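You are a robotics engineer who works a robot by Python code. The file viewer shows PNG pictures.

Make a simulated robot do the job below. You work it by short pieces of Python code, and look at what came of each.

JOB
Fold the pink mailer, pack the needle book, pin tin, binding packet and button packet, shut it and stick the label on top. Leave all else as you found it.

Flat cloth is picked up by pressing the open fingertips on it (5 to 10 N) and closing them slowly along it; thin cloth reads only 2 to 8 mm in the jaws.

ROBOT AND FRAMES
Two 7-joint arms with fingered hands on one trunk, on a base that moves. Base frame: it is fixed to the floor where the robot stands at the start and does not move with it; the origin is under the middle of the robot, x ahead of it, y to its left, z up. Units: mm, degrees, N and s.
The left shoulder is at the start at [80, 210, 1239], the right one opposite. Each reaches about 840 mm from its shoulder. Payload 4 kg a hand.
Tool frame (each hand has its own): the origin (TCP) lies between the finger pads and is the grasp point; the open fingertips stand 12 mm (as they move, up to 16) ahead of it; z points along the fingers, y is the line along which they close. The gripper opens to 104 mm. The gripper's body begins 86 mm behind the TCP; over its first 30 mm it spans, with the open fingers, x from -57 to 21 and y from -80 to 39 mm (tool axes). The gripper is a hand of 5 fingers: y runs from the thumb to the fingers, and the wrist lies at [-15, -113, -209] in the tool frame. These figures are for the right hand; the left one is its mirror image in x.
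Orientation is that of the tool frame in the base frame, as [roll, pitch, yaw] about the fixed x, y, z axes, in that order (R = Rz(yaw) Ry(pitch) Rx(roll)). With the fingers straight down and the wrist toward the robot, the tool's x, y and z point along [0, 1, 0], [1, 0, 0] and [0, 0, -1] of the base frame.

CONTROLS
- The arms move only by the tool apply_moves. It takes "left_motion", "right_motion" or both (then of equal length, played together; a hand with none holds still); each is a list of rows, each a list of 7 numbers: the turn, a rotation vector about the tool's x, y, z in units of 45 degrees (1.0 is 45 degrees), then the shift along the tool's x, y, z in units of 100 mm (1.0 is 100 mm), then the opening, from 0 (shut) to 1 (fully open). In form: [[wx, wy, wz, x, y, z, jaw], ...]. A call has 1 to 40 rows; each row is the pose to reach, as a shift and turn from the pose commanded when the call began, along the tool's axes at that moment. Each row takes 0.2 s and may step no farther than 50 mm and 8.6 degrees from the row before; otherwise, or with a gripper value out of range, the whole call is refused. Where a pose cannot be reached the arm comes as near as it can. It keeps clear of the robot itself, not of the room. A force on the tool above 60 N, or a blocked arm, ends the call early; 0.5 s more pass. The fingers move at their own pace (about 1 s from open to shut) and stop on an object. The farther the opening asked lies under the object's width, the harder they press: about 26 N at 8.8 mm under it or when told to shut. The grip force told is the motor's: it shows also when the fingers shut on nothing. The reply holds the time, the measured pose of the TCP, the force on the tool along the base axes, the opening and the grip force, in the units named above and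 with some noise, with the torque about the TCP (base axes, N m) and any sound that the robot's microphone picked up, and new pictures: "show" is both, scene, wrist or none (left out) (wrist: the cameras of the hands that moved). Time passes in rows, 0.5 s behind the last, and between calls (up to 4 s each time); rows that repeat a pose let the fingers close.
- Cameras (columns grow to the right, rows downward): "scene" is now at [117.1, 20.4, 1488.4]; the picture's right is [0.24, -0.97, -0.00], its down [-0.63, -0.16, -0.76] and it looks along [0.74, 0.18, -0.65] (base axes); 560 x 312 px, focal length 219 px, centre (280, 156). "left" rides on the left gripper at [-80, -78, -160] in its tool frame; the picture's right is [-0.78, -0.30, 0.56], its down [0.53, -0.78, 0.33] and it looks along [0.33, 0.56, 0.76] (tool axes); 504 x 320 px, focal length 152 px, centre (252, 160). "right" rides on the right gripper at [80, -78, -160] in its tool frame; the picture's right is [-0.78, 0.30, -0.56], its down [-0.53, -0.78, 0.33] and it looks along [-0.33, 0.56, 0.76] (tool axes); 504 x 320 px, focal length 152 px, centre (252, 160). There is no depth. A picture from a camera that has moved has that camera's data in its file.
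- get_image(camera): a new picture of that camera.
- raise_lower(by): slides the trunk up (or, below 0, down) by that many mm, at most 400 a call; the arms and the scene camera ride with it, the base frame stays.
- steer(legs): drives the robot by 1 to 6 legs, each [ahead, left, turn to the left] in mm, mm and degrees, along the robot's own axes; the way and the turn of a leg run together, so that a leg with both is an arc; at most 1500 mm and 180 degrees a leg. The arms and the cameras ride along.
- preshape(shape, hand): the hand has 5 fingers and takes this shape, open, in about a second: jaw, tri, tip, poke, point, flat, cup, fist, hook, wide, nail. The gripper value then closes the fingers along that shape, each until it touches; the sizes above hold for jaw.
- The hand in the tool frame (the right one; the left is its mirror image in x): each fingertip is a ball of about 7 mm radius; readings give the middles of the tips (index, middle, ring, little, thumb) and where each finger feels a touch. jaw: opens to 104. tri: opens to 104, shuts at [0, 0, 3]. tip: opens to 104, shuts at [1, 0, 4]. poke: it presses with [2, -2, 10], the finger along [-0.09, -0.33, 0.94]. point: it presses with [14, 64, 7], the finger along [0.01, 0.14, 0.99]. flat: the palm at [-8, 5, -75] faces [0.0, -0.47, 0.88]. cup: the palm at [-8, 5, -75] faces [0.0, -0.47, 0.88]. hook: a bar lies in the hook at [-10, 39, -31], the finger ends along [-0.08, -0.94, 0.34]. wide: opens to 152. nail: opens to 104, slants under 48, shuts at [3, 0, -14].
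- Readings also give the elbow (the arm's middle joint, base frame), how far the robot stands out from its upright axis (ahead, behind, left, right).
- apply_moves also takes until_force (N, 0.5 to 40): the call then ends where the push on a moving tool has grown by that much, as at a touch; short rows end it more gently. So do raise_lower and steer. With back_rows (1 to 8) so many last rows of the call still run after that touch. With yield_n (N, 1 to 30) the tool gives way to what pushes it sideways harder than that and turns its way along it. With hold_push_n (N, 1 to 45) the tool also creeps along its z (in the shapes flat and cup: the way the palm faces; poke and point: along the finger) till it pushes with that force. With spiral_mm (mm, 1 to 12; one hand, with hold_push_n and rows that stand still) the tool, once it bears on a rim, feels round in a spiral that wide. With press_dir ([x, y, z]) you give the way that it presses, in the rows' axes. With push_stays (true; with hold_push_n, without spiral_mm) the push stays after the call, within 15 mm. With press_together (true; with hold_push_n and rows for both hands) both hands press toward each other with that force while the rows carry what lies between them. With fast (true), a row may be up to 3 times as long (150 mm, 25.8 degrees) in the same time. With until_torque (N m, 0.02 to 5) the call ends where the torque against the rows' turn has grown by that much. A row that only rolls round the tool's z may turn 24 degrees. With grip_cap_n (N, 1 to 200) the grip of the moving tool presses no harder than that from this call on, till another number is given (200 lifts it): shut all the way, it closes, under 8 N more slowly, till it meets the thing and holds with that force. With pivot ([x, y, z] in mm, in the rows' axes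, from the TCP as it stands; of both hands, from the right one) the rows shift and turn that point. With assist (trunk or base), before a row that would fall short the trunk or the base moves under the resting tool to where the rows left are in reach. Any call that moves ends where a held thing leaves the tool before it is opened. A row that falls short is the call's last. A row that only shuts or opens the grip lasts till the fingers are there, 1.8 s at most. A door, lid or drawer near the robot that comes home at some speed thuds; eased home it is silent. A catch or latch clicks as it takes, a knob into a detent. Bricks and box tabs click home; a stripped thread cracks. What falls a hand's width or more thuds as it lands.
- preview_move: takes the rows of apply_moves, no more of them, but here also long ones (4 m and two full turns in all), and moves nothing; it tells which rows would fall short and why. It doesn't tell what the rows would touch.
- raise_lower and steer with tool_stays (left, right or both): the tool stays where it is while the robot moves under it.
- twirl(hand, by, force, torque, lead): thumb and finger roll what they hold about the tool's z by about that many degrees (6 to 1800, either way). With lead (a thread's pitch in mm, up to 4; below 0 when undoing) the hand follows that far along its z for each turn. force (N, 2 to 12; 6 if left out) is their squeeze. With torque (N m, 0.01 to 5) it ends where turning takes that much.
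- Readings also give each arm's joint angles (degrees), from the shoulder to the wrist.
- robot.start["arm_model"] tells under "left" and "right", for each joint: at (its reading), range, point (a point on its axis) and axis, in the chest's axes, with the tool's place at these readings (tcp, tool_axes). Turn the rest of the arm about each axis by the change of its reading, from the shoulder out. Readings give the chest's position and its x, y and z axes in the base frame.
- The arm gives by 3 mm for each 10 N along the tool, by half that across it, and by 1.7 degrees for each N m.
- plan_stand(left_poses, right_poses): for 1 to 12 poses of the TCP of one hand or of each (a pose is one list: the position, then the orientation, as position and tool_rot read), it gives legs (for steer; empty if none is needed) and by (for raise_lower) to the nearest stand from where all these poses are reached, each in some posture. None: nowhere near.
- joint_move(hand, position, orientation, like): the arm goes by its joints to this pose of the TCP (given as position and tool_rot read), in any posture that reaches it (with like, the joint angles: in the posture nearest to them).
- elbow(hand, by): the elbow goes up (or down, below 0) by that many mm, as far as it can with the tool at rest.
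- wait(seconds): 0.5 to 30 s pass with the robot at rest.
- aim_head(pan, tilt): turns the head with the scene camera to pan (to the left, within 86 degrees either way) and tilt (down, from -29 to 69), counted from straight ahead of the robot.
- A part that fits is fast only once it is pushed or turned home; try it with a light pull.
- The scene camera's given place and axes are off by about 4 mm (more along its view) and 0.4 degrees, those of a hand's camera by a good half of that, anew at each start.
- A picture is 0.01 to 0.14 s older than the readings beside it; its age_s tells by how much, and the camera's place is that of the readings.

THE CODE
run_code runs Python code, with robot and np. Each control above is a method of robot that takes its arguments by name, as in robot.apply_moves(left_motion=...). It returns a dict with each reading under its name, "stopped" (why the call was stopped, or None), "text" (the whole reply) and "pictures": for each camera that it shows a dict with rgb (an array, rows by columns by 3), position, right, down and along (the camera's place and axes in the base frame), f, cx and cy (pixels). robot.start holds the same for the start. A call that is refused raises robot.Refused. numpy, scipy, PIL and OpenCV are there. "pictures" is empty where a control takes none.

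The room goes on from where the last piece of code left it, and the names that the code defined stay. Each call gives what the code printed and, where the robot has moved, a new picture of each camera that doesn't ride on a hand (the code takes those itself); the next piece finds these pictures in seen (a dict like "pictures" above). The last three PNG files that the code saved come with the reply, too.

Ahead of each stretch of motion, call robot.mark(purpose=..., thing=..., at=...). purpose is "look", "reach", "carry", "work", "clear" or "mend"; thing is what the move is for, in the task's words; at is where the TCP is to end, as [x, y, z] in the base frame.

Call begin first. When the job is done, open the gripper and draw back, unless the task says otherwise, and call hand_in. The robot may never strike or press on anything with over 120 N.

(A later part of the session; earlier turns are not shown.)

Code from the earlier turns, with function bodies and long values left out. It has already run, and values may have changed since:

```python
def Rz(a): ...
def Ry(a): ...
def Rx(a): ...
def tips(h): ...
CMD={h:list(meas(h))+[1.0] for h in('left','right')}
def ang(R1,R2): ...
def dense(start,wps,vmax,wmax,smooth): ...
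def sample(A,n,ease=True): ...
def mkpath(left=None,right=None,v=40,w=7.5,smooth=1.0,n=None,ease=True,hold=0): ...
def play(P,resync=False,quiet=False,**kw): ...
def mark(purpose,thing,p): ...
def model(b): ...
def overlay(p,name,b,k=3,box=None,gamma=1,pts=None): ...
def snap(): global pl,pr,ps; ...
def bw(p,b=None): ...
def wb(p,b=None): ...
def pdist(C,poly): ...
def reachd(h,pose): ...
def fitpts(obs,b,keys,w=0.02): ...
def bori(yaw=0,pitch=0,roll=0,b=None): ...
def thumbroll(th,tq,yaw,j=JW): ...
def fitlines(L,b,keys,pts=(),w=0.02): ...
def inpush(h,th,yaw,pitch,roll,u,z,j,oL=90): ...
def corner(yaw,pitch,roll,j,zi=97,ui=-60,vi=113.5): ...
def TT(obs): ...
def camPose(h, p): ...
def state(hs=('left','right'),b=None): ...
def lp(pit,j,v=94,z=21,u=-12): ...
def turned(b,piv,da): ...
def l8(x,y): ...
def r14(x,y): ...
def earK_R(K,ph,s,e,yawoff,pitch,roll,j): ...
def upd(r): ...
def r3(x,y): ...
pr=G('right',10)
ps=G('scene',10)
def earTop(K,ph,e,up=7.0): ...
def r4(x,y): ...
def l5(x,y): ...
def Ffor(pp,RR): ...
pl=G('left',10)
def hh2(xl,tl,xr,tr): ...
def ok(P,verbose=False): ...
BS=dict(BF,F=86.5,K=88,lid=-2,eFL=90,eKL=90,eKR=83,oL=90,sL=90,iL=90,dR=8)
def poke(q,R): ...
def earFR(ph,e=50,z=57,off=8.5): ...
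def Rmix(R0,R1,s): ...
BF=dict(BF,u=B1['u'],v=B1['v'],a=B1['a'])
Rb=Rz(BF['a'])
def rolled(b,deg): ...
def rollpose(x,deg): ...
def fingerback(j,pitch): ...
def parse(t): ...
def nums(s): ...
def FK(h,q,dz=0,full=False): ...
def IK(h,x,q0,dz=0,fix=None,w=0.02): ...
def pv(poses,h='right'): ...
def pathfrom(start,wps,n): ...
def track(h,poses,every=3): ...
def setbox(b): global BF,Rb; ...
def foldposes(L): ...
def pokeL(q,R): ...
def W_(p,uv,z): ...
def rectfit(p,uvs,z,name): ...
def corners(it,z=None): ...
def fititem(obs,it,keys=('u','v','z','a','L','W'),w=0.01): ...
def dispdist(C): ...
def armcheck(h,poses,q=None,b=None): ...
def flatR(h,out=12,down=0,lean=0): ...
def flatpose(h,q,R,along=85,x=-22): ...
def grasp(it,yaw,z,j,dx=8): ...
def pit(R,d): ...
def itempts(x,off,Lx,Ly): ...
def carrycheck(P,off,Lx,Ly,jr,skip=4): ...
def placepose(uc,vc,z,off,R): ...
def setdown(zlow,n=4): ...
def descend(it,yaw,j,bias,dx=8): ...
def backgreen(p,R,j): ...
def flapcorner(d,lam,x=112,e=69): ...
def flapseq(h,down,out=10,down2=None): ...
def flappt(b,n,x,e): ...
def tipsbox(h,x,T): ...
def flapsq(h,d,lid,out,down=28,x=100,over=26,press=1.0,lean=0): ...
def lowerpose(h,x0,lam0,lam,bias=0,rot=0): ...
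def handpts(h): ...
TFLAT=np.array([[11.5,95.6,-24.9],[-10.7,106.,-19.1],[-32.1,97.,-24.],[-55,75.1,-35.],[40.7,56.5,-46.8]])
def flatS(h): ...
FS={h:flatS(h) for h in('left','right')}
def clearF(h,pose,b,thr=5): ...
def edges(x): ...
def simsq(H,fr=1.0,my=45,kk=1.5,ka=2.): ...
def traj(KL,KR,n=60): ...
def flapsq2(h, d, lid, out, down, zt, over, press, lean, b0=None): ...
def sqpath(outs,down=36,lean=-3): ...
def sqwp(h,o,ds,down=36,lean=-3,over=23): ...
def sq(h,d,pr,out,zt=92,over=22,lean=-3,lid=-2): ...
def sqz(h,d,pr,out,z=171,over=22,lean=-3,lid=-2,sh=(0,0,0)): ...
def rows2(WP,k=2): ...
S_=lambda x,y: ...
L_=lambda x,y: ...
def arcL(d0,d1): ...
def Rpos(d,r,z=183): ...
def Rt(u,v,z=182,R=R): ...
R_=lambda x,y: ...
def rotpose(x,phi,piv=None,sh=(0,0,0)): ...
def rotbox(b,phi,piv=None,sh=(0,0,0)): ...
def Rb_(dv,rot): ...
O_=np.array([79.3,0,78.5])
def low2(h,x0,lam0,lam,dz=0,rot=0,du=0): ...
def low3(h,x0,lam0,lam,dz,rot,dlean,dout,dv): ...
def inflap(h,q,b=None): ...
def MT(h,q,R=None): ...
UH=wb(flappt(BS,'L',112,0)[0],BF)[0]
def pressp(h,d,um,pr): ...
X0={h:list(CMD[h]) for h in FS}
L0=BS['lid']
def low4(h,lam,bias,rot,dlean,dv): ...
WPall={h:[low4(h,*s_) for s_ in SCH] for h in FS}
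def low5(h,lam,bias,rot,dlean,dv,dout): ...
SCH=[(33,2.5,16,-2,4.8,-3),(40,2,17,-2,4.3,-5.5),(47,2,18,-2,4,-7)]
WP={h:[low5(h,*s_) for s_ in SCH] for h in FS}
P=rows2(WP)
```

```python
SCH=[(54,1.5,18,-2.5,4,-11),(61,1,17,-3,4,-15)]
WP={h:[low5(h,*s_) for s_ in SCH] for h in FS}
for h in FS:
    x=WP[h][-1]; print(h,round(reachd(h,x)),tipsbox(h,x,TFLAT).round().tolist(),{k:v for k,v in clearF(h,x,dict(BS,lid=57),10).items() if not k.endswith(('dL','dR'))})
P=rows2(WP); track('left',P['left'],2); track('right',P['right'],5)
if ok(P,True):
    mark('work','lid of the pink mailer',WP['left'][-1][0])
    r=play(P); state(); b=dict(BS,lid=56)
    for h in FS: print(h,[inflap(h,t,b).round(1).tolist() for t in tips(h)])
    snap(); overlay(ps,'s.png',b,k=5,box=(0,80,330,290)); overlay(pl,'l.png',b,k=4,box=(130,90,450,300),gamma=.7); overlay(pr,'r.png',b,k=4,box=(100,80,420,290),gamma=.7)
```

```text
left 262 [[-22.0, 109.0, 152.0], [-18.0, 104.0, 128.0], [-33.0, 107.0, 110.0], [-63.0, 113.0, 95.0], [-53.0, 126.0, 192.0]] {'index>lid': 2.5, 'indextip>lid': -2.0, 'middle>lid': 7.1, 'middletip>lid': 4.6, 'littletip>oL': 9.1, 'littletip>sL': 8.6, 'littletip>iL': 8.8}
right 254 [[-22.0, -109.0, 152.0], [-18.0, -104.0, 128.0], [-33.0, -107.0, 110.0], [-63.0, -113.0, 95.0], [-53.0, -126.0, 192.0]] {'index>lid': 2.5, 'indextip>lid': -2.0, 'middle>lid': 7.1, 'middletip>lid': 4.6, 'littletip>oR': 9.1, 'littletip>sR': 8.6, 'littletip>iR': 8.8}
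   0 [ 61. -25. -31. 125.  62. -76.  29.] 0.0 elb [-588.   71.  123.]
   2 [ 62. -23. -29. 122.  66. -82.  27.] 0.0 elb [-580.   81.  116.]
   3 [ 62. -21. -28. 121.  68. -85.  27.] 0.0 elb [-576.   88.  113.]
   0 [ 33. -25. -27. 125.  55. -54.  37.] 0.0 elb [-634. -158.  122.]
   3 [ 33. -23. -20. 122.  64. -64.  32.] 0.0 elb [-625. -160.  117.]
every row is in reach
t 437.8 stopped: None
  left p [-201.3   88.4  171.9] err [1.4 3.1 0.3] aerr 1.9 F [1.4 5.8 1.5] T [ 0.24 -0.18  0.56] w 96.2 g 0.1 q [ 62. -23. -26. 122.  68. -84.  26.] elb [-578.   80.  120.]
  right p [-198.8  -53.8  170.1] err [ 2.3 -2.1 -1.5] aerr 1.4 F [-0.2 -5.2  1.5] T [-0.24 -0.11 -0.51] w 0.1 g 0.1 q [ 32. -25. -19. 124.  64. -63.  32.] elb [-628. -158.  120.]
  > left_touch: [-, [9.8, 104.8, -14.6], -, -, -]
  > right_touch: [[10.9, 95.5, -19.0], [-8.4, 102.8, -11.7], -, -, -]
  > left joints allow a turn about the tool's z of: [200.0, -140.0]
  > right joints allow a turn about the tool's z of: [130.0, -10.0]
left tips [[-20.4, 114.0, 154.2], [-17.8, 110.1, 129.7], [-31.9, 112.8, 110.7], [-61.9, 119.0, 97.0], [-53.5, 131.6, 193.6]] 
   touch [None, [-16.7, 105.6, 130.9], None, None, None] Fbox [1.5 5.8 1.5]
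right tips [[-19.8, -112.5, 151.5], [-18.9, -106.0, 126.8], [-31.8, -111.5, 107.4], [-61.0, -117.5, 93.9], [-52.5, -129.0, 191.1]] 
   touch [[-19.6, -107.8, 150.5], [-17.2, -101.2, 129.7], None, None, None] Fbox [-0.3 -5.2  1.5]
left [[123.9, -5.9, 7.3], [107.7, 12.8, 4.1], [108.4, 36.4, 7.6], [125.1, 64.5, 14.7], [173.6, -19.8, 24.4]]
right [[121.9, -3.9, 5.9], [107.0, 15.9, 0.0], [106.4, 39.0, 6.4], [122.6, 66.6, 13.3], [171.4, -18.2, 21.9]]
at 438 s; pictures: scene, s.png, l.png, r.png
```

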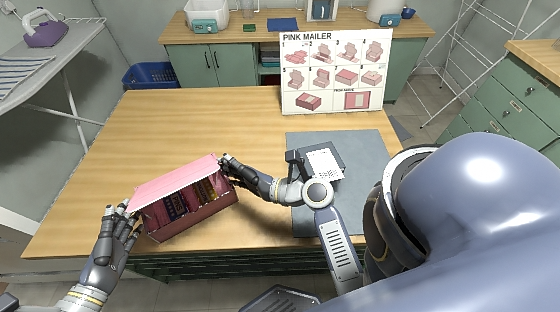

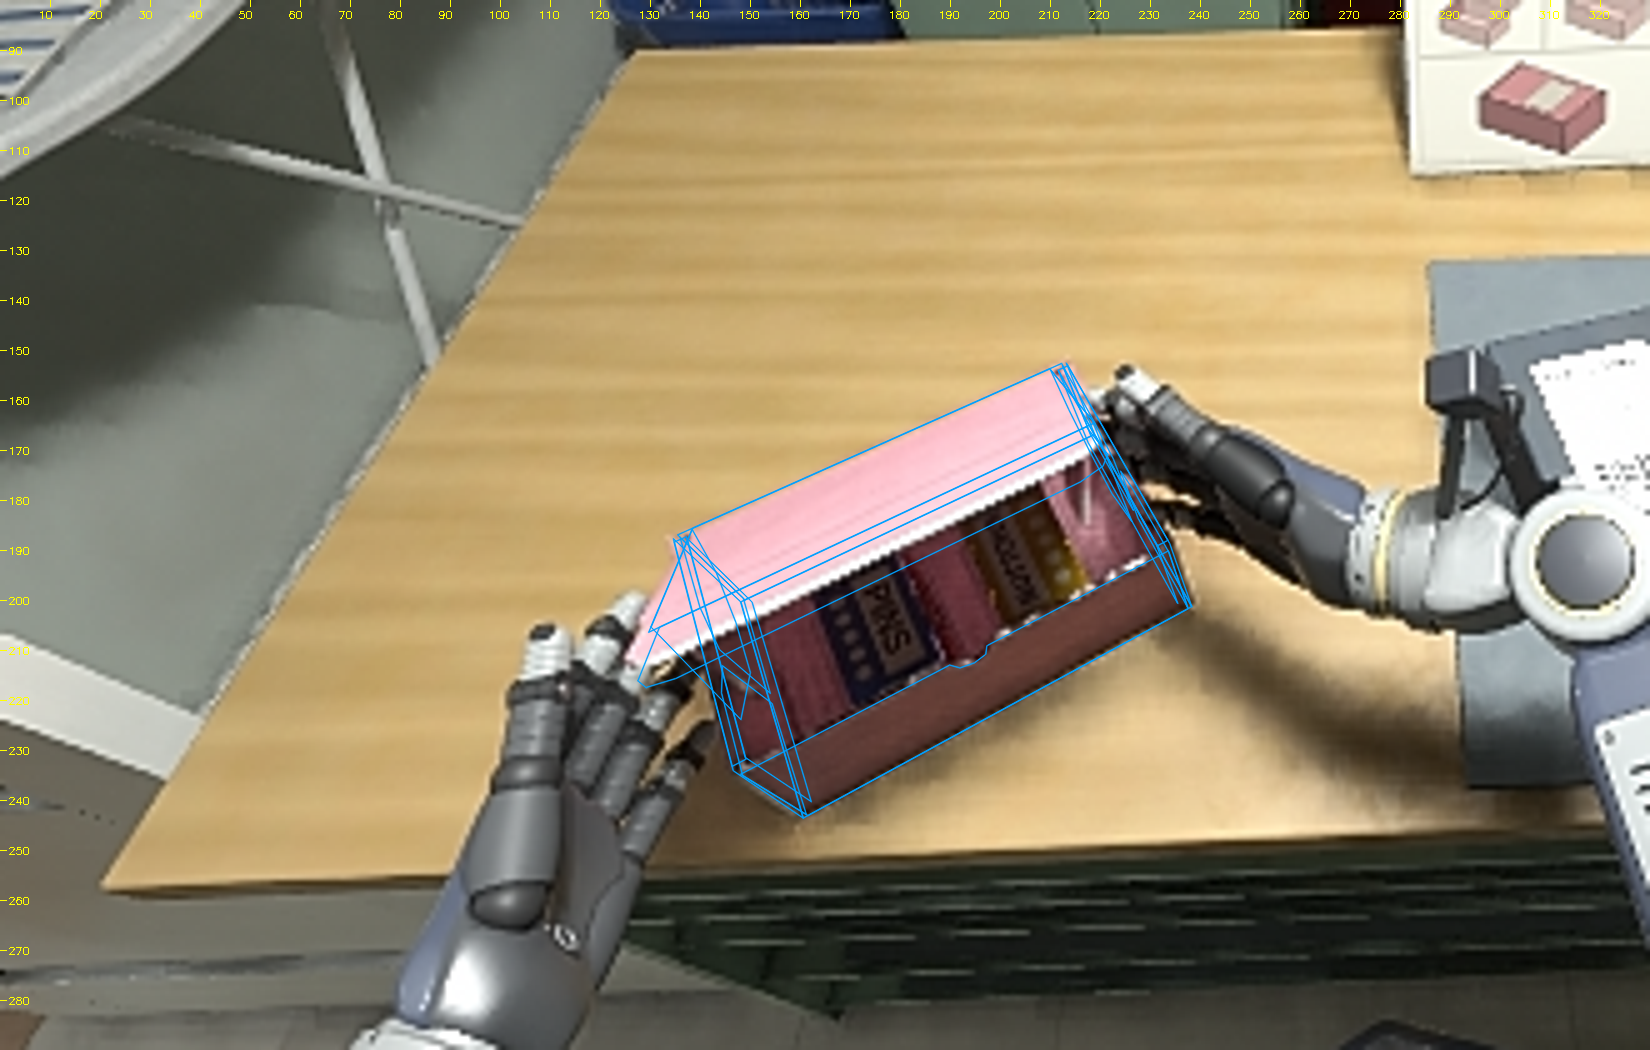

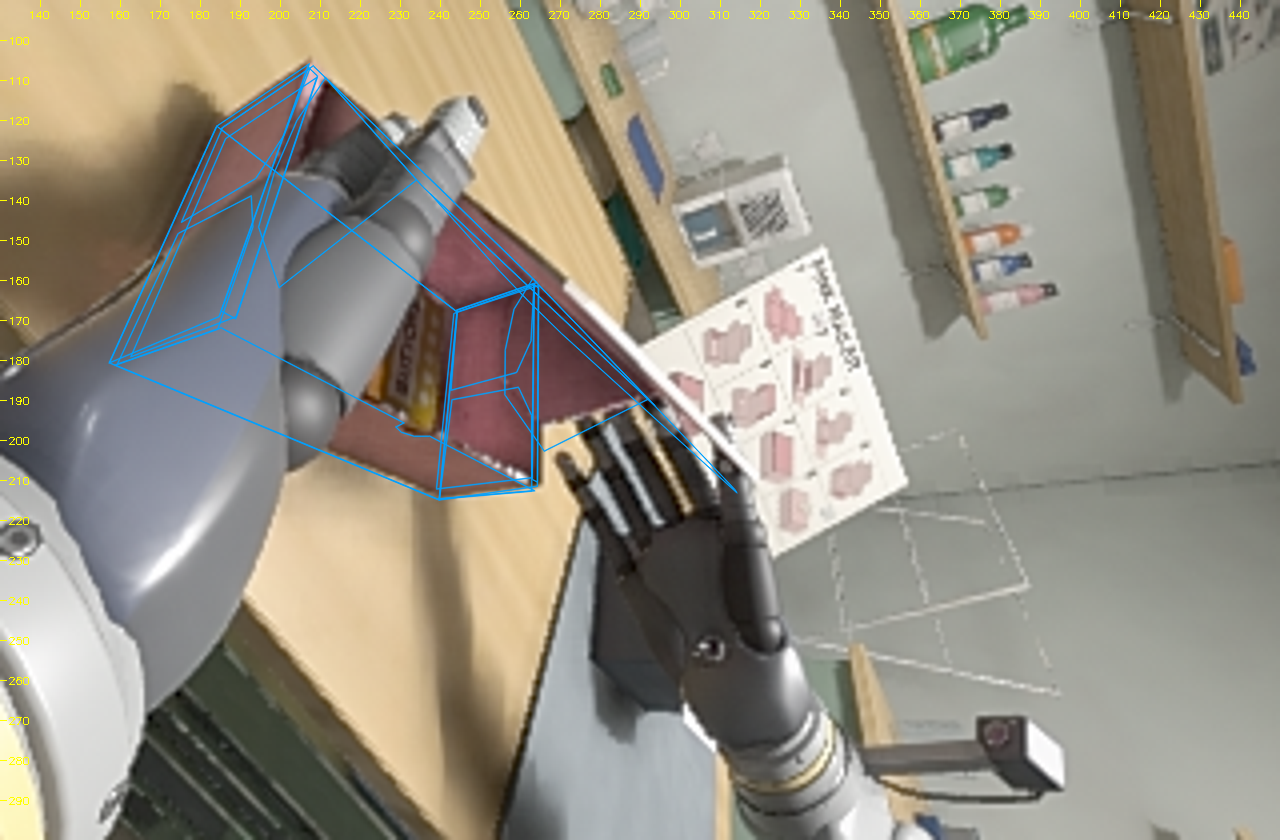

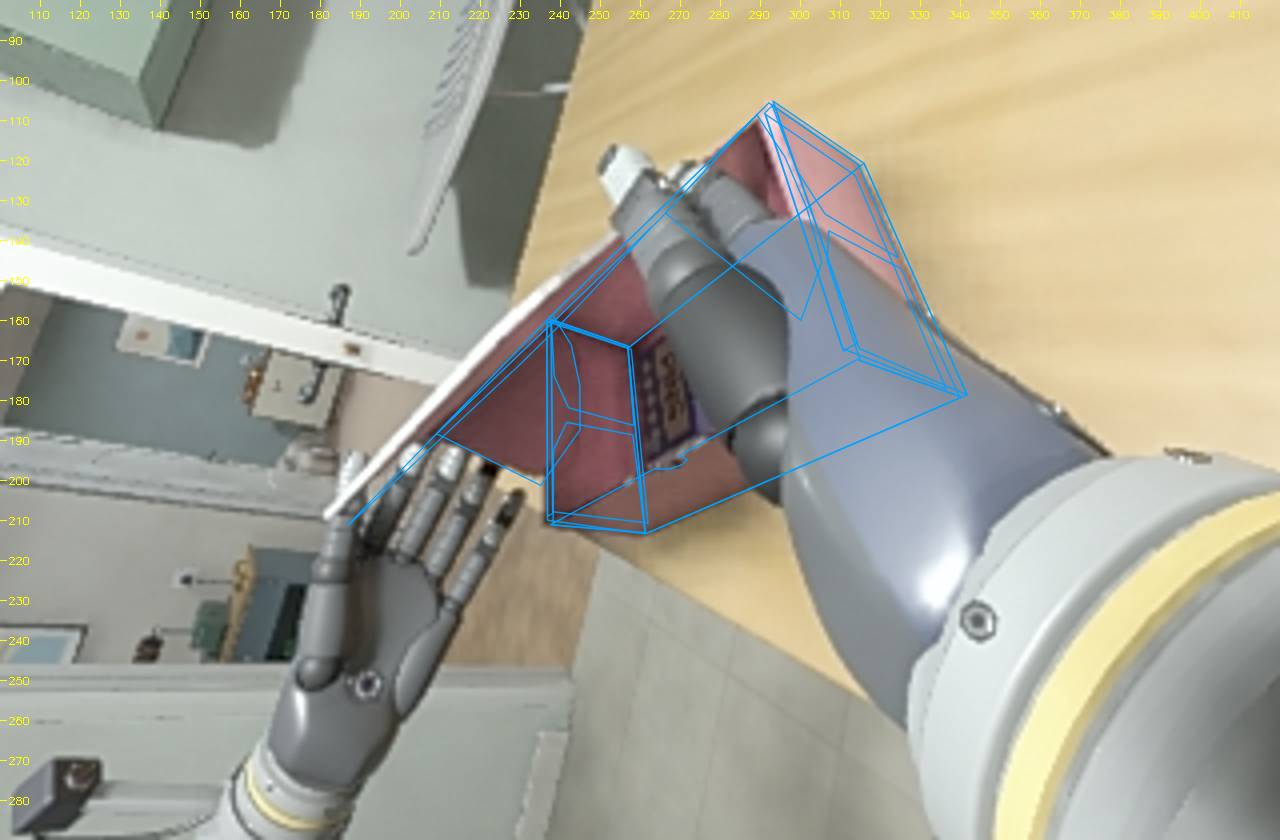

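```python
BS.update(lid=54,dL=90,dR=90)
N,C,r_=FS['right']; res=[]
Ms=[model(dict(BS,lid=l)) for l in(33,55)]
for out in(-90,-80,-70,-60,-50):
  for down in(35,45,55,65):
    for lean in(0,10,20,30,40):
        R=flatR('right',out,down,lean)
        for u in np.arange(125,80,-1.):
            x=MT('right',(u,-40,50),R); Cw=x[0]+C@R.T; D=pdist(Cw,Ms[0]['back'])-1-r_
            if D.min()<0: break
        cn=N[D.argmin()]; cq=wb(Cw[D.argmin()],BF)
        oth=min((pdist(Cw,v)-1-r_).min() for m in Ms for k,v in m.items() if k in('lid','tuck','dR','oR','sR'))
        res.append((out,down,lean,u,cn,cq.round().tolist(),round(oth,1),round((Cw[:,2]-r_).min()),round(reachd('right',x))))
for q in res:
    if q[4] in('middletip','indextip','ringtip') and q[6]>3 and q[8]<540: print(q)
```

```text
at 438 s; pictures: none, as the robot has not moved
```

```python
for q in res:
    if q[6]>-1 and q[8]<575: print(q)
```

```text
(-80, 35, 0, np.float64(94.0), 'littletip', [84.0, -93.0, 34.0], np.float64(4.6), 28, 568)
(-80, 35, 10, np.float64(88.0), 'indextip', [85.0, -37.0, 75.0], np.float64(-0.0), 29, 560)
(-80, 35, 20, np.float64(92.0), 'indextip', [85.0, -36.0, 74.0], np.float64(0.4), 30, 560)
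(-80, 45, 0, np.float64(95.0), 'littletip', [85.0, -95.0, 43.0], np.float64(6.2), 37, 562)
(-80, 45, 10, np.float64(88.0), 'indextip', [86.0, -32.0, 74.0], np.float64(1.0), 37, 554)
(-80, 45, 20, np.float64(91.0), 'indextip', [85.0, -32.0, 73.0], np.float64(0.3), 38, 555)
(-80, 45, 30, np.float64(95.0), 'indextip', [85.0, -33.0, 72.0], np.float64(0.9), 39, 555)
(-80, 55, 0, np.float64(95.0), 'littletip', [85.0, -95.0, 53.0], np.float64(5.2), 41, 562)
(-80, 55, 10, np.float64(88.0), 'littletip', [85.0, -96.0, 53.0], np.float64(2.0), 41, 556)
(-80, 55, 20, np.float64(91.0), 'indextip', [86.0, -29.0, 72.0], np.float64(1.4), 41, 558)
(-80, 55, 30, np.float64(94.0), 'indextip', [85.0, -29.0, 71.0], np.float64(1.0), 42, 558)
(-80, 55, 40, np.float64(98.0), 'indextip', [85.0, -30.0, 70.0], np.float64(1.5), 43, 558)
(-80, 65, 0, np.float64(95.0), 'littletip', [85.0, -94.0, 63.0], np.float64(3.8), 44, 568)
(-80, 65, 10, np.float64(87.0), 'littletip', [85.0, -95.0, 63.0], np.float64(2.6), 44, 563)
(-80, 65, 20, np.float64(90.0), 'indextip', [85.0, -25.0, 70.0], np.float64(1.8), 44, 566)
(-80, 65, 30, np.float64(94.0), 'indextip', [85.0, -26.0, 69.0], np.float64(2.1), 44, 569)
(-80, 65, 40, np.float64(97.0), 'indextip', [85.0, -27.0, 68.0], np.float64(1.6), 44, 569)
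(-70, 35, 0, np.float64(103.0), 'littletip', [84.0, -90.0, 34.0], np.float64(0.2), 28, 537)
(-70, 35, 10, np.float64(96.0), 'littletip', [84.0, -93.0, 34.0], np.float64(0.1), 29, 528)
(-70, 45, 0, np.float64(104.0), 'littletip', [84.0, -92.0, 43.0], np.float64(1.4), 37, 535)
(-70, 45, 10, np.float64(97.0), 'littletip', [85.0, -95.0, 44.0], np.float64(1.4), 37, 528)
(-70, 45, 20, np.float64(90.0), 'indextip', [85.0, -31.0, 73.0], np.float64(0.3), 38, 520)
(-70, 45, 30, np.float64(94.0), 'indextip', [86.0, -31.0, 72.0], np.float64(-0.9), 39, 521)
(-70, 55, 0, np.float64(105.0), 'littletip', [85.0, -93.0, 53.0], np.float64(3.2), 41, 541)
(-70, 55, 10, np.float64(97.0), 'littletip', [85.0, -95.0, 53.0], np.float64(2.3), 41, 536)
(-70, 55, 20, np.float64(90.0), 'littletip', [85.0, -96.0, 54.0], np.float64(2.1), 41, 529)
(-70, 55, 30, np.float64(92.0), 'indextip', [85.0, -28.0, 71.0], np.float64(0.4), 42, 530)
(-70, 55, 40, np.float64(96.0), 'indextip', [85.0, -28.0, 70.0], np.float64(0.1), 43, 531)
(-70, 65, 0, np.float64(104.0), 'littletip', [85.0, -91.0, 63.0], np.float64(2.8), 44, 553)
(-70, 65, 10, np.float64(97.0), 'littletip', [85.0, -93.0, 63.0], np.float64(2.9), 44, 550)
(-70, 65, 20, np.float64(89.0), 'littletip', [85.0, -94.0, 64.0], np.float64(2.1), 44, 544)
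(-70, 65, 30, np.float64(91.0), 'indextip', [85.0, -25.0, 69.0], np.float64(1.2), 44, 547)
(-70, 65, 40, np.float64(95.0), 'indextip', [85.0, -25.0, 68.0], np.float64(1.7), 44, 550)
(-60, 35, 0, np.float64(118.0), 'little', [85.0, -119.0, 63.0], np.float64(-0.7), 28, 511)
(-60, 45, 0, np.float64(118.0), 'little', [85.0, -118.0, 80.0], np.float64(0.1), 37, 513)
(-60, 45, 10, np.float64(111.0), 'little', [86.0, -118.0, 79.0], np.float64(0.4), 37, 508)
(-60, 45, 20, np.float64(103.0), 'little', [85.0, -117.0, 79.0], np.float64(-0.2), 38, 500)
(-60, 55, 0, np.float64(113.0), 'littletip', [84.0, -88.0, 53.0], np.float64(-0.6), 41, 519)
(-60, 55, 10, np.float64(107.0), 'littletip', [85.0, -92.0, 53.0], np.float64(0.5), 41, 517)
(-60, 55, 20, np.float64(99.0), 'littletip', [85.0, -94.0, 54.0], np.float64(-0.5), 41, 511)
(-60, 55, 30, np.float64(92.0), 'littletip', [85.0, -95.0, 56.0], np.float64(-0.4), 42, 504)
(-60, 65, 0, np.float64(113.0), 'littletip', [85.0, -87.0, 63.0], np.float64(2.1), 44, 538)
(-60, 65, 10, np.float64(106.0), 'littletip', [85.0, -91.0, 63.0], np.float64(2.0), 44, 537)
(-60, 65, 20, np.float64(99.0), 'littletip', [85.0, -93.0, 64.0], np.float64(2.0), 44, 533)
(-60, 65, 30, np.float64(91.0), 'littletip', [85.0, -94.0, 65.0], np.float64(1.2), 44, 528)
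(-60, 65, 40, np.float64(92.0), 'indextip', [85.0, -24.0, 68.0], np.float64(1.0), 44, 530)
(-50, 45, 10, np.float64(125.0), 'little', [85.0, -114.0, 82.0], np.float64(0.7), 37, 488)
(-50, 45, 20, np.float64(118.0), 'little', [86.0, -114.0, 81.0], np.float64(1.0), 38, 483)
(-50, 45, 30, np.float64(110.0), 'little', [85.0, -114.0, 82.0], np.float64(1.1), 39, 475)
(-50, 55, 0, np.float64(124.0), 'little', [86.0, -99.0, 79.0], np.float64(-0.4), 41, 501)
(-50, 55, 10, np.float64(117.0), 'little', [85.0, -102.0, 81.0], np.float64(-0.8), 41, 499)
(-50, 55, 20, np.float64(110.0), 'little', [85.0, -103.0, 79.0], np.float64(-0.8), 41, 495)
(-50, 55, 30, np.float64(103.0), 'little', [86.0, -103.0, 79.0], np.float64(-0.5), 42, 491)
(-50, 65, 0, np.float64(121.0), 'littletip', [85.0, -82.0, 63.0], np.float64(1.1), 44, 523)
(-50, 65, 10, np.float64(114.0), 'littletip', [85.0, -86.0, 63.0], np.float64(0.6), 44, 522)
(-50, 65, 20, np.float64(108.0), 'littletip', [85.0, -90.0, 64.0], np.float64(1.3), 44, 522)
(-50, 65, 30, np.float64(100.0), 'littletip', [85.0, -92.0, 65.0], np.float64(0.3), 44, 518)
(-50, 65, 40, np.float64(93.0), 'littletip', [85.0, -93.0, 67.0], np.float64(0.2), 44, 514)
at 438 s; pictures: none, as the robot has not moved
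```

```python
def LT_(q,pitch,roll=0,yaw=0,j=1.0): return [bw(q,BF),bori(yaw,pitch,roll),j]
for roll in(0,-15,-30):
    print('roll',roll)
    a=CMD['left']; W1=[a[0]+Rb@np.array([0,30,5]),a[1],1.0]
    e=LT_((-25,-10,290),-10,roll)
    W2=[bw((-70,105,255),BF),Rmix(a[1],e[1],.45),1.0]
    seq=[W1,W2,e,LT_((-30,-10,215),-12,roll),LT_((-48,-10,180),-5,roll),LT_((-45,-10,150),5,roll),LT_((-15,-10,120),14,roll)]
    P=mkpath(left=seq,v=35); track('left',P['left'],3); print(ok(P,True))
RB=flatR('right',-72,48,18)
a=CMD['right']; t0=wb(a[0]+a[1]@TFLAT[1],BF)
WR=[MT('right',t0+[2,-30,5],a[1]),MT('right',(45,-175,140),Rmix(a[1],RB,.35)),MT('right',(125,-135,95),Rmix(a[1],RB,.85)),MT('right',(112,-45,48),RB)]
P=mkpath(right=WR,v=30,smooth=.7); track('right',P['right'],2); armcheck('right',P['right']); print(ok(P,True))
for l in(33,54): print([min(list(clearF('right',x,dict(BS,lid=l),40).values())+[40]) for x in P['right']])
print([round((dispdist(x[0]+FS['right'][1]@x[1].T)-FS['right'][2]).min()) for x in P['right']])
```

```text
roll 0
   0 [ 62. -18. -26. 120.  70. -87.  28.] 0.0 elb [-569.   99.  107.]
   3 [ 58.   5. -30. 124.  64. -92.  44.] 0.0 elb [-515.  205.   86.]
   6 [  48.   35.  -33.  122.   62. -100.   58.] 0.0 elb [-414.  319.  131.]
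   9 [  33.   58.  -40.  115.   56. -108.   66.] 0.0 elb [-313.  338.  213.]
   12 [  17.   76.  -49.  101.   54. -115.   66.] 0.0 elb [-240.  293.  302.]
   15 [  13.   77.  -61.   96.   52. -111.   65.] 0.0 elb [-233.  277.  310.]
   18 [  20.   65.  -80.  112.   27. -101.   76.] 0.0 elb [-264.  306.  257.]
   20 [ 23.  62. -91. 110.  12. -92.  81.] 0.0 elb [-277.  317.  245.]
every row is in reach
True
roll -15
   0 [ 62. -18. -26. 120.  70. -87.  28.] 0.0 elb [-569.   99.  107.]
   3 [ 58.   7. -30. 124.  66. -91.  44.] 0.0 elb [-509.  214.   87.]
   6 [ 47.  37. -34. 121.  63. -98.  58.] 0.0 elb [-404.  323.  137.]
   9 [  30.   60.  -41.  112.   57. -105.   65.] 0.0 elb [-299.  330.  223.]
   12 [  17.   71.  -49.  101.   53. -108.   63.] 0.0 elb [-248.  293.  279.]
   15 [ 26.  55. -65. 114.  34. -97.  66.] 0.0 elb [-303.  314.  206.]
   18 [ 35.  43. -85. 114.   4. -79.  72.] 0.0 elb [-355.  327.  167.]
every row is in reach
True
roll -30
   0 [ 62. -18. -26. 120.  70. -87.  28.] 0.0 elb [-569.   99.  107.]
   3 [ 57.  10. -30. 122.  68. -91.  45.] 0.0 elb [-501.  227.   88.]
   6 [ 43.  39. -35. 118.  64. -95.  58.] 0.0 elb [-391.  323.  143.]
   9 [  25.   62.  -42.  107.   58. -100.   63.] 0.0 elb [-283.  316.  234.]
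   12 [ 29.  50. -52. 110.  47. -92.  58.] 0.0 elb [-325.  314.  183.]
   15 [ 42.  23. -72. 118.  10. -70.  55.] 0.0 elb [-441.  283.  108.]
   16 [ 44.  19. -74. 116.   5. -65.  54.] 0.0 elb [-457.  274.  102.]
every row is in reach
True
   0 [ 33. -21. -17. 122.  66. -66.  32.] 0.0 elb [-619. -163.  114.]
   2 [ 35.  -5. -13. 117.  69. -82.  36.] 0.0 elb [-550. -203.   90.]
   4 [ 36.  15. -13. 104.  72. -95.  36.] 0.0 elb [-465. -264.   92.]
   6 [  33.   30.  -16.   88.   72. -101.   31.] 0.0 elb [-400. -304.  117.]
   8 [  28.   44.  -21.   71.   71. -104.   22.] 0.0 elb [-342. -323.  157.]
   10 [  21.   57.  -25.   50.   69. -106.   11.] 0.0 elb [-287. -322.  208.]
   12 [  14.   59.  -28.   44.   68. -104.    8.] 0.0 elb [-272. -296.  216.]
   14 [   9.   60.  -30.   40.   67. -101.    7.] 0.0 elb [-262. -275.  223.]
right forearm to disp 30 table 47 box 118; q6 -106..-66 q end [   9.   60.  -30.   40.   67. -101.    7.]
every row is in reach
True
[2.2, 22.3, 33.5, 40, 40, 40, 40, 40, 40, 40, 40, 35.8, 30.1, 22.9, 22.3]
[2.2, 22.3, 33.6, 40, 40, 40, 40, 40, 40, 40, 40, 35.8, 30.1, 22.9, 22.3]
[83, 77, 82, 94, 102, 104, 111, 124, 140, 159, 179, 190, 201, 214, 221]
at 438 s; pictures: scene
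```

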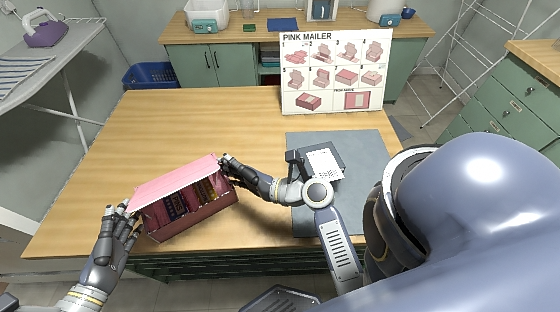

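```python
a=CMD['right']
for z1,z2,f1,f2,v1 in((140,95,.35,.85,-175),(190,150,.35,.85,-150),(170,120,.6,1,-130),(190,130,.7,1,-120)):
    WR=[MT('right',t0+[2,-30,5],a[1]),MT('right',(45,v1,z1),Rmix(a[1],RB,f1)),MT('right',(125,v1+60,z2),Rmix(a[1],RB,f2)),MT('right',(112,-45,48),RB)]
    P=mkpath(right=WR,v=30,smooth=.7); armcheck('right',P['right']); print(len(P['right']),[min(list(clearF('right',x,dict(BS,lid=33),40).values())+[40]) for x in P['right']])
ROLL=-18
a=CMD['left']; e=LT_((-25,-12,290),-10,ROLL)
WL=[[a[0]+Rb@np.array([0,30,5]),a[1],1.0],[bw((-70,105,255),BF),Rmix(a[1],e[1],.45),1.0],e]
P=mkpath(left=WL,v=35,smooth=.7)
for l in(30,42,54): print(len(P['left']),[min(list(clearF('left',x,dict(BS,lid=l),40).values())+[40]) for x in P['left']])
```

```text
right forearm to disp 30 table 45 box 118; q6 -105..-67 q end [   9.   60.  -30.   40.   67. -101.    7.]
14 [2.6, 22.9, 34.3, 40, 40, 40, 40, 40, 36.3, 36.6, 36.8, 30.8, 23.0, 22.3]
right forearm to disp 34 table 45 box 120; q6 -106..-67 q end [  10.   61.  -33.   40.   69. -101.    7.]
15 [2.6, 20.8, 25.6, 29.8, 39.4, 40, 40, 40, 40, 40, 40, 38.6, 23.7, 22.7, 22.3]
right forearm to disp 34 table 45 box 119; q6 -109..-67 q end [   9.   60.  -32.   40.   68. -101.    7.]
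16 [2.3, 19.2, 19.4, 18.7, 17.9, 17.1, 18.2, 21.8, 23.4, 26.3, 33.0, 40, 40, 28.3, 24.3, 22.3]
right forearm to disp 34 table 45 box 120; q6 -112..-67 q end [  10.   61.  -32.   40.   69. -101.    7.]
17 [2.3, 18.8, 17.8, 15.8, 13.8, 11.7, 13.1, 17.9, 23.8, 28.0, 31.6, 40, 40, 40, 28.0, 24.1, 22.3]
13 [4.3, 20.4, 21.9, 21.4, 23.8, 32.8, 34.2, 33.9, 28.7, 34.5, 40, 40, 40]
13 [4.3, 20.4, 21.9, 26.4, 37.1, 40, 40, 40, 40, 40, 40, 40, 40]
13 [4.3, 20.4, 27.2, 36.0, 40, 40, 40, 40, 40, 40, 40, 40, 40]
at 438 s; pictures: none, as the robot has not moved
```

```python
aR=CMD['right']; aL=CMD['left']
rel={'left':[[aL[0]+Rb@np.array([0,d,d*.3]),aL[1],1.0] for d in(4,8,14)],'right':[[aR[0]+Rb@np.array([0,-d,d*.3]),aR[1],1.0] for d in(4,8,14)]}
WR=[MT('right',t0+[3,-34,10],aR[1]),MT('right',(45,-155,175),Rmix(aR[1],RB,.38)),MT('right',(122,-100,135),Rmix(aR[1],RB,.88)),MT('right',(110,-45,46),RB)]
WL=[[aL[0]+Rb@np.array([0,34,12]),aL[1],1.0],[bw((-70,105,255),BF),Rmix(aL[1],e[1],.45),1.0],e]
n=15
PF={'left':rel['left']+sample(dense(rel['left'][-1],WL,35,7.5,.7)[0],n,True),'right':rel['right']+sample(dense(rel['right'][-1],WR,30,7.5,.7)[0],n,True)}
track('right',PF['right'],1)
print([round(ang(a[1],b[1]),1) for a,b in zip(PF['left'],PF['left'][1:])],[round(ang(a[1],b[1]),1) for a,b in zip(PF['right'],PF['right'][1:])])
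print([round(np.linalg.norm(a[0]-b[0])) for a,b in zip(PF['left'],PF['left'][1:])],[round(np.linalg.norm(a[0]-b[0])) for a,b in zip(PF['right'],PF['right'][1:])])
print([hh2(a,TFLAT,b,TFLAT)[0] for a,b in zip(PF['left'],PF['right'])])
K=10
if ok(PF):
    mark('reach','tuck flap and back wall of the pink mailer',WL[-1][0])
    r=play({h:PF[h][:K] for h in PF}); b=dict(BS,lid=38)
    snap(); overlay(ps,'s.png',b,k=5,box=(0,80,330,290)); overlay(pl,'l.png',b,k=3,gamma=.7); overlay(pr,'r.png',b,k=3,gamma=.7)
```

```text
0 [ 32. -22. -19. 123.  65. -65.  32.] 0.0 elb [-624. -163.  116.]
   1 [ 33. -22. -18. 123.  65. -66.  33.] 0.0 elb [-622. -163.  115.]
   2 [ 33. -21. -17. 123.  66. -67.  33.] 0.0 elb [-619. -163.  114.]
   3 [ 34. -20. -15. 123.  67. -70.  33.] 0.0 elb [-611. -165.  110.]
   4 [ 35. -11. -14. 121.  68. -77.  37.] 0.0 elb [-576. -186.   96.]
   5 [ 35.  -0. -14. 117.  69. -84.  41.] 0.0 elb [-528. -219.   87.]
   6 [ 35.  10. -14. 112.  70. -91.  43.] 0.0 elb [-483. -251.   88.]
   7 [ 34.  20. -15. 105.  73. -97.  43.] 0.0 elb [-441. -279.   99.]
   8 [  33.   28.  -16.   98.   74. -100.   41.] 0.0 elb [-406. -299.  114.]
   9 [  30.   35.  -18.   90.   74. -102.   38.] 0.0 elb [-376. -311.  131.]
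   10 [  28.   42.  -20.   81.   74. -104.   34.] 0.0 elb [-347. -319.  151.]
   11 [  25.   49.  -22.   72.   73. -106.   29.] 0.0 elb [-319. -322.  175.]
   12 [  21.   55.  -24.   61.   73. -107.   23.] 0.0 elb [-292. -320.  202.]
   13 [  18.   61.  -27.   51.   72. -107.   17.] 0.0 elb [-270. -312.  226.]
   14 [  16.   61.  -28.   48.   71. -106.   14.] 0.0 elb [-268. -303.  225.]
   15 [  13.   60.  -30.   46.   69. -104.   11.] 0.0 elb [-266. -293.  223.]
   16 [  11.   60.  -31.   42.   68. -102.    8.] 0.0 elb [-265. -284.  222.]
   17 [  10.   60.  -32.   41.   68. -101.    7.] 0.0 elb [-263. -278.  222.]
[np.float64(0.0), np.float64(0.0), np.float64(0.1), np.float64(3.2), np.float64(5.8), np.float64(5.8), np.float64(5.8), np.float64(5.8), np.float64(5.8), np.float64(5.8), np.float64(5.8), np.float64(5.8), np.float64(5.8), np.float64(5.8), np.float64(5.8), np.float64(5.3), np.float64(2.7)] [np.float64(0.0), np.float64(0.0), np.float64(0.1), np.float64(4.2), np.float64(7.1), np.float64(7.1), np.float64(7.1), np.float64(7.1), np.float64(7.1), np.float64(7.1), np.float64(7.1), np.float64(7.1), np.float64(6.4), np.float64(3.0), np.float64(2.7), np.float64(2.4), np.float64(1.2)]
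[4, 6, 12, 14, 14, 14, 14, 14, 14, 15, 18, 18, 18, 18, 18, 17, 8] [4, 6, 13, 19, 19, 19, 19, 15, 17, 17, 17, 17, 17, 27, 28, 26, 13]
[203, 211, 223, 245, 266, 271, 276, 278, 273, 262, 240, 211, 184, 161, 144, 127, 95, 78]
t 440.9 stopped: None
  left p [-162.5  120.8  252.4] err [ 1.6 -0.7 -0.7] aerr 0.6 F [ 0.1 -0.6 -0.7] T [ 0.01 -0.01 -0.01] w 96.2 g 0.1 q [ 53.  29. -34. 123.  66. -96.  56.] elb [-439.  304.  119.]
  right p [-119.9 -128.   208.1] err [ 0.1 -0.4 -1.2] aerr 0.2 F [-0.3  1.6  0.2] T [ 0.01  0.   -0.03] w 0.1 g 0.1 q [  30.   34.  -16.   92.   73. -103.   38.] elb [-376. -305.  129.]
  > left joints allow a turn about the tool's z of: [210.0, -150.0]
  > right joints allow a turn about the tool's z of: [120.0, -100.0]
at 441 s; pictures: scene, s.png, l.png, r.png
```

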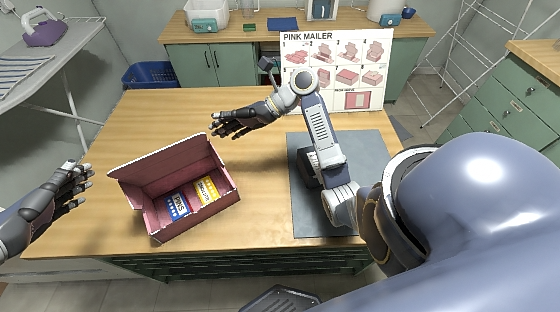

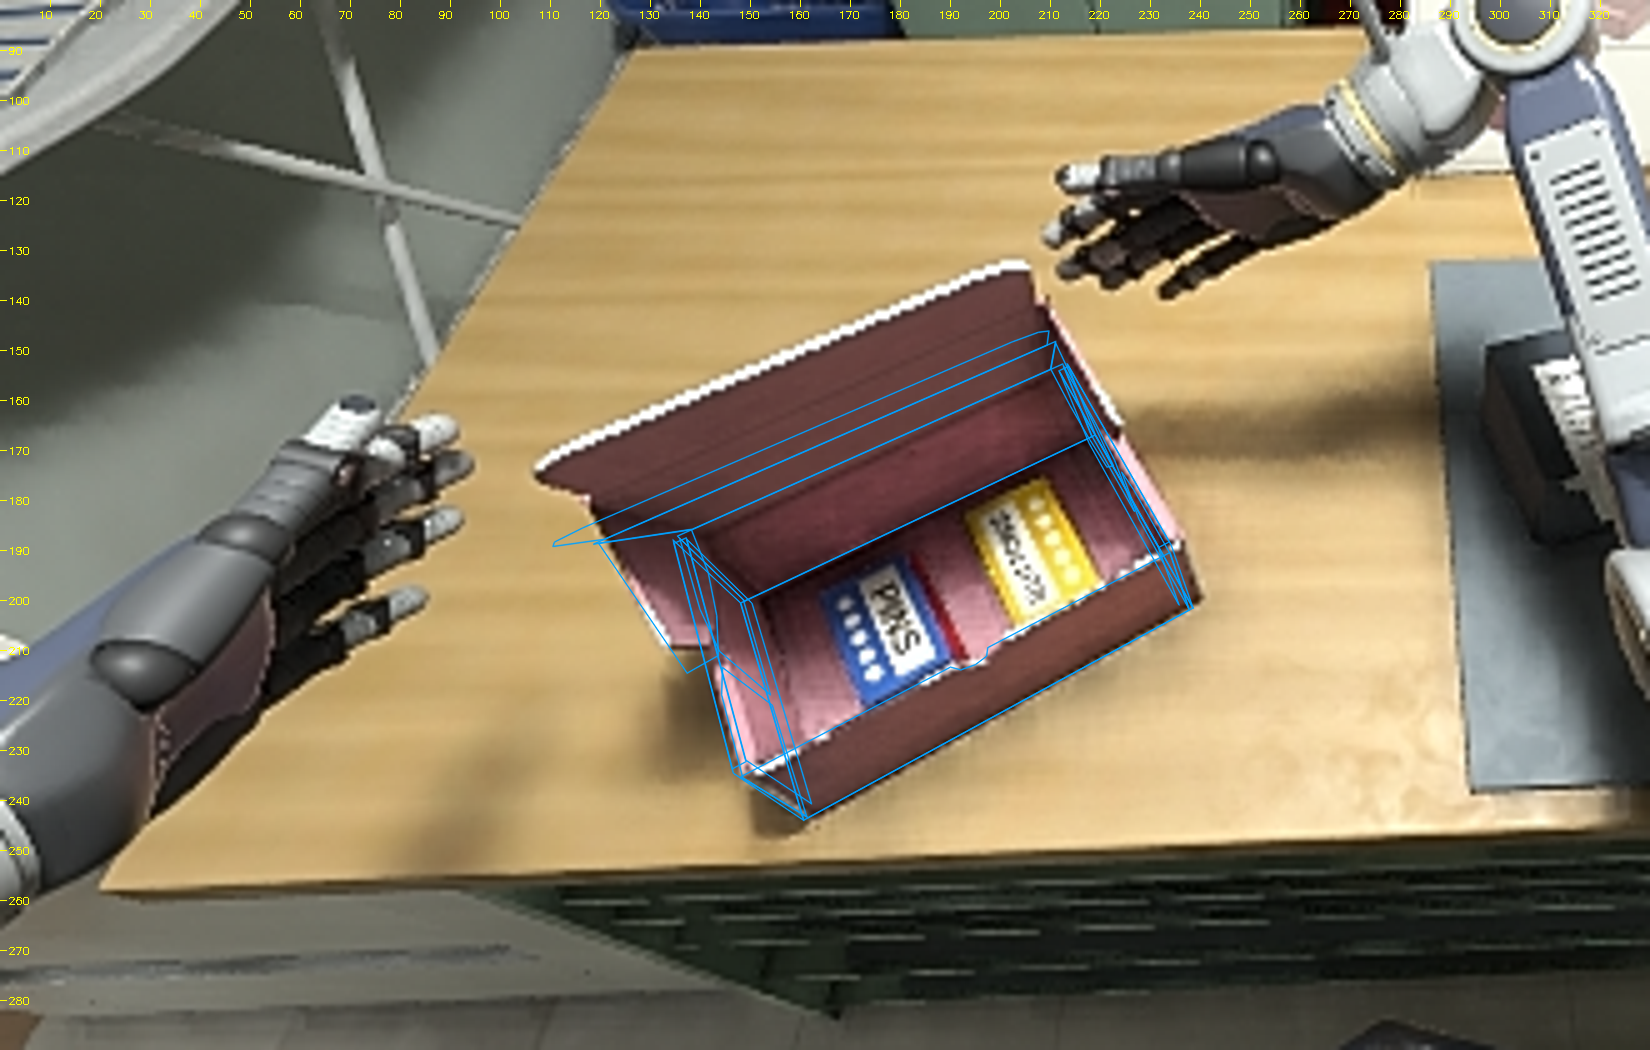

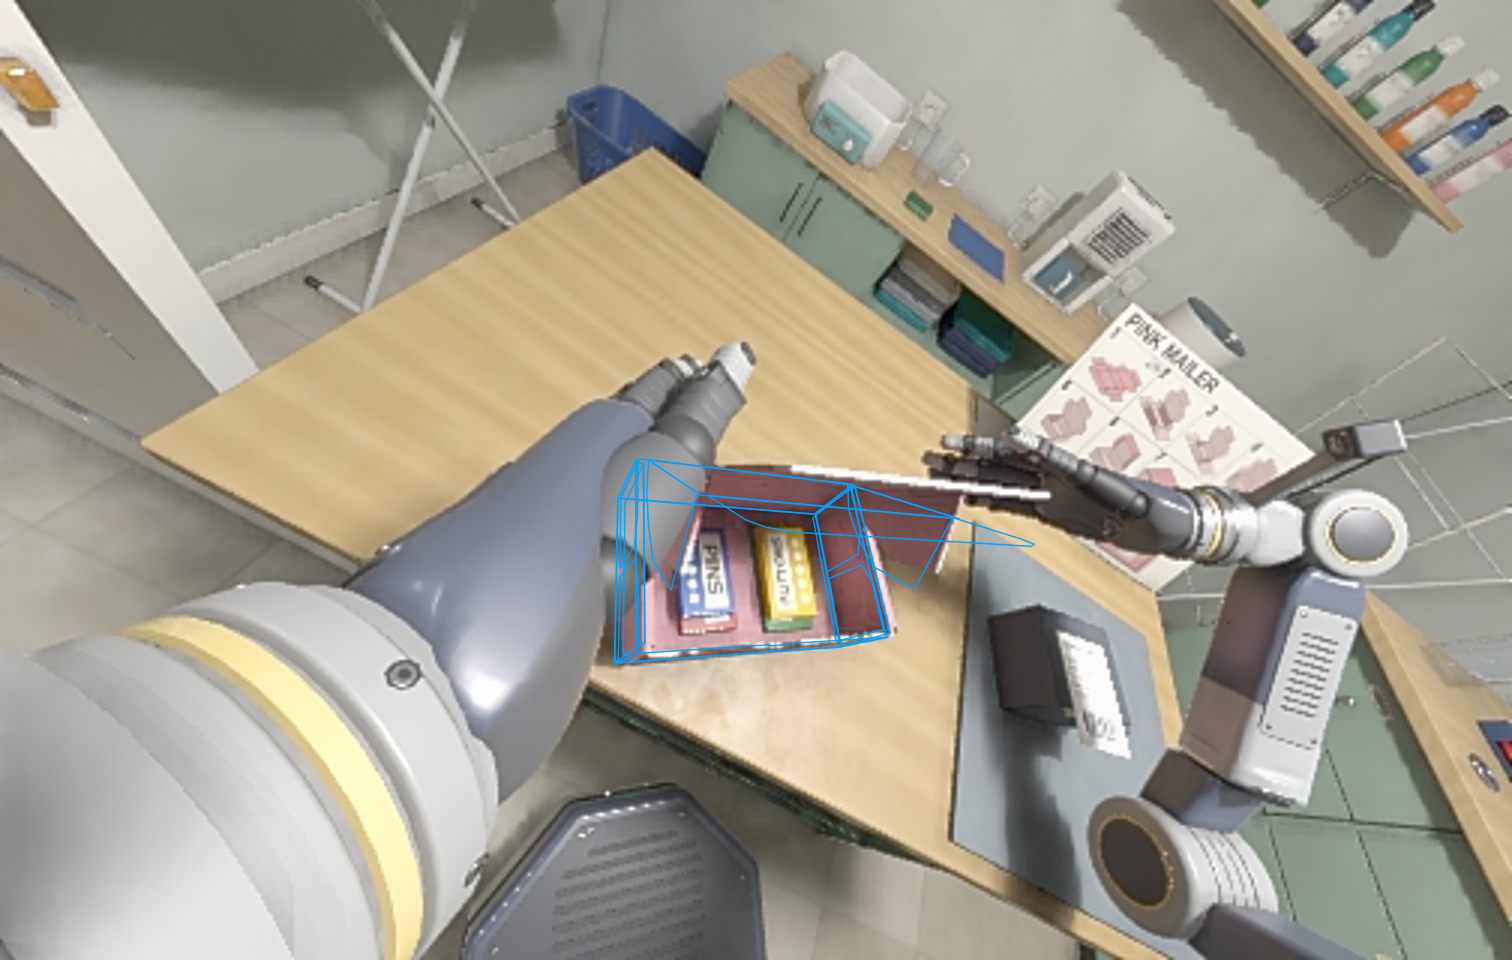

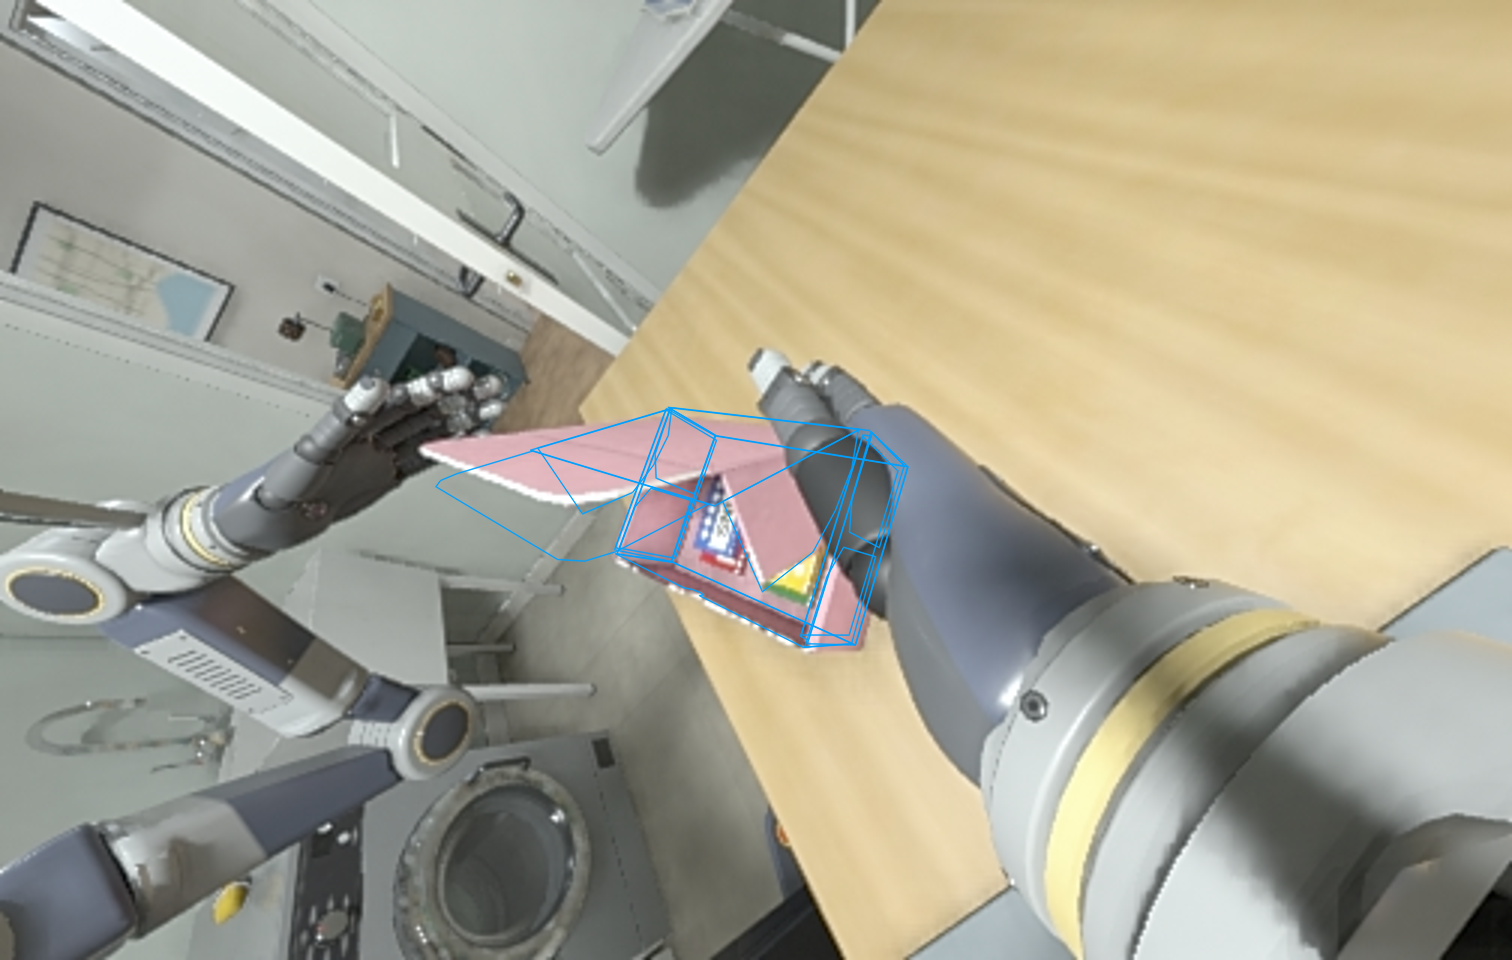

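```python
L3=lambda x,y:(x/3,y/3)
obs=[(ps,'lid',2,S_(585,497)),(ps,'lid',1,S_(1046,298)),(ps,'dL',2,S_(668,644)),(ps,'front',2,S_(745,777)),(ps,'bottom',3,S_(815,818)),(ps,'front',8,S_(1186,540)),(ps,'bottom',0,S_(1204,599)),(ps,'dR',2,S_(1121,428)),
(pl,'lid',1,L3(962,495)),(pl,'dR',2,L3(938,572)),(pl,'front',8,L3(897,633)),(pl,'lid',0,L3(858,486)),
(pr,'front',2,L3(616,560)),(pr,'front',8,L3(808,648)),(pr,'dR',2,L3(762,583)),(pr,'lid',1,L3(716,474))]
b10=fitpts(obs,dict(BS,lid=30,dL=87,dR=87),['u','v','a','lid','dL','dR'])
BS.update(lid=b10['lid'],dL=b10['dL'],dR=b10['dR']); setbox(b10)
overlay(ps,'s.png',BS,k=5,box=(0,80,330,290)); overlay(pl,'l.png',BS,k=5,box=(180,120,400,250),gamma=.7); overlay(pr,'r.png',BS,k=5,box=(120,110,340,240),gamma=.7)
for h in FS: print([min(list(clearF(h,x,BS,40).values())+[40]) for x in PF[h][K:]])
def TH(lam,tau):
    l,t=np.radians(lam),np.radians(lam+tau); H=np.array([79.3-148*np.sin(l),78.5+148*np.cos(l)]); return H,H+73*np.array([-np.sin(t),np.cos(t)])
print(TH(BS['lid'],0), wb(model(BS)['tuck'][3],BF))
```

```text
{'u': -93.2, 'v': 12.8, 'a': 1.1, 'lid': 30.0, 'dL': 86.8, 'dR': 85.3} res [ 0.1  0.7  0.3  0.7  0.1  0.1  1.8 -0.5  0.1  0.1 -1.2  1.7 -0.4  1.1 -0.2 -0.2  2.1 -0.3 -0.6  0.6 -1.4  1.6 -2.7 -0.3  0.4 -0.8  0.4  1.4  0.6 -0.5  0.4
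 -1.1]
[38.1, 37.8, 33.9, 36.3, 40, 40, 40, 40]
[38.7, 40, 40, 40, 35.6, 23.2, 22.2, 21.2]
(array([  5.3584926 , 206.70551269]), array([-31.11265631, 269.94201557])) [-29.18470216 -85.         271.82786865]
at 441 s; pictures: s.png, l.png, r.png
```

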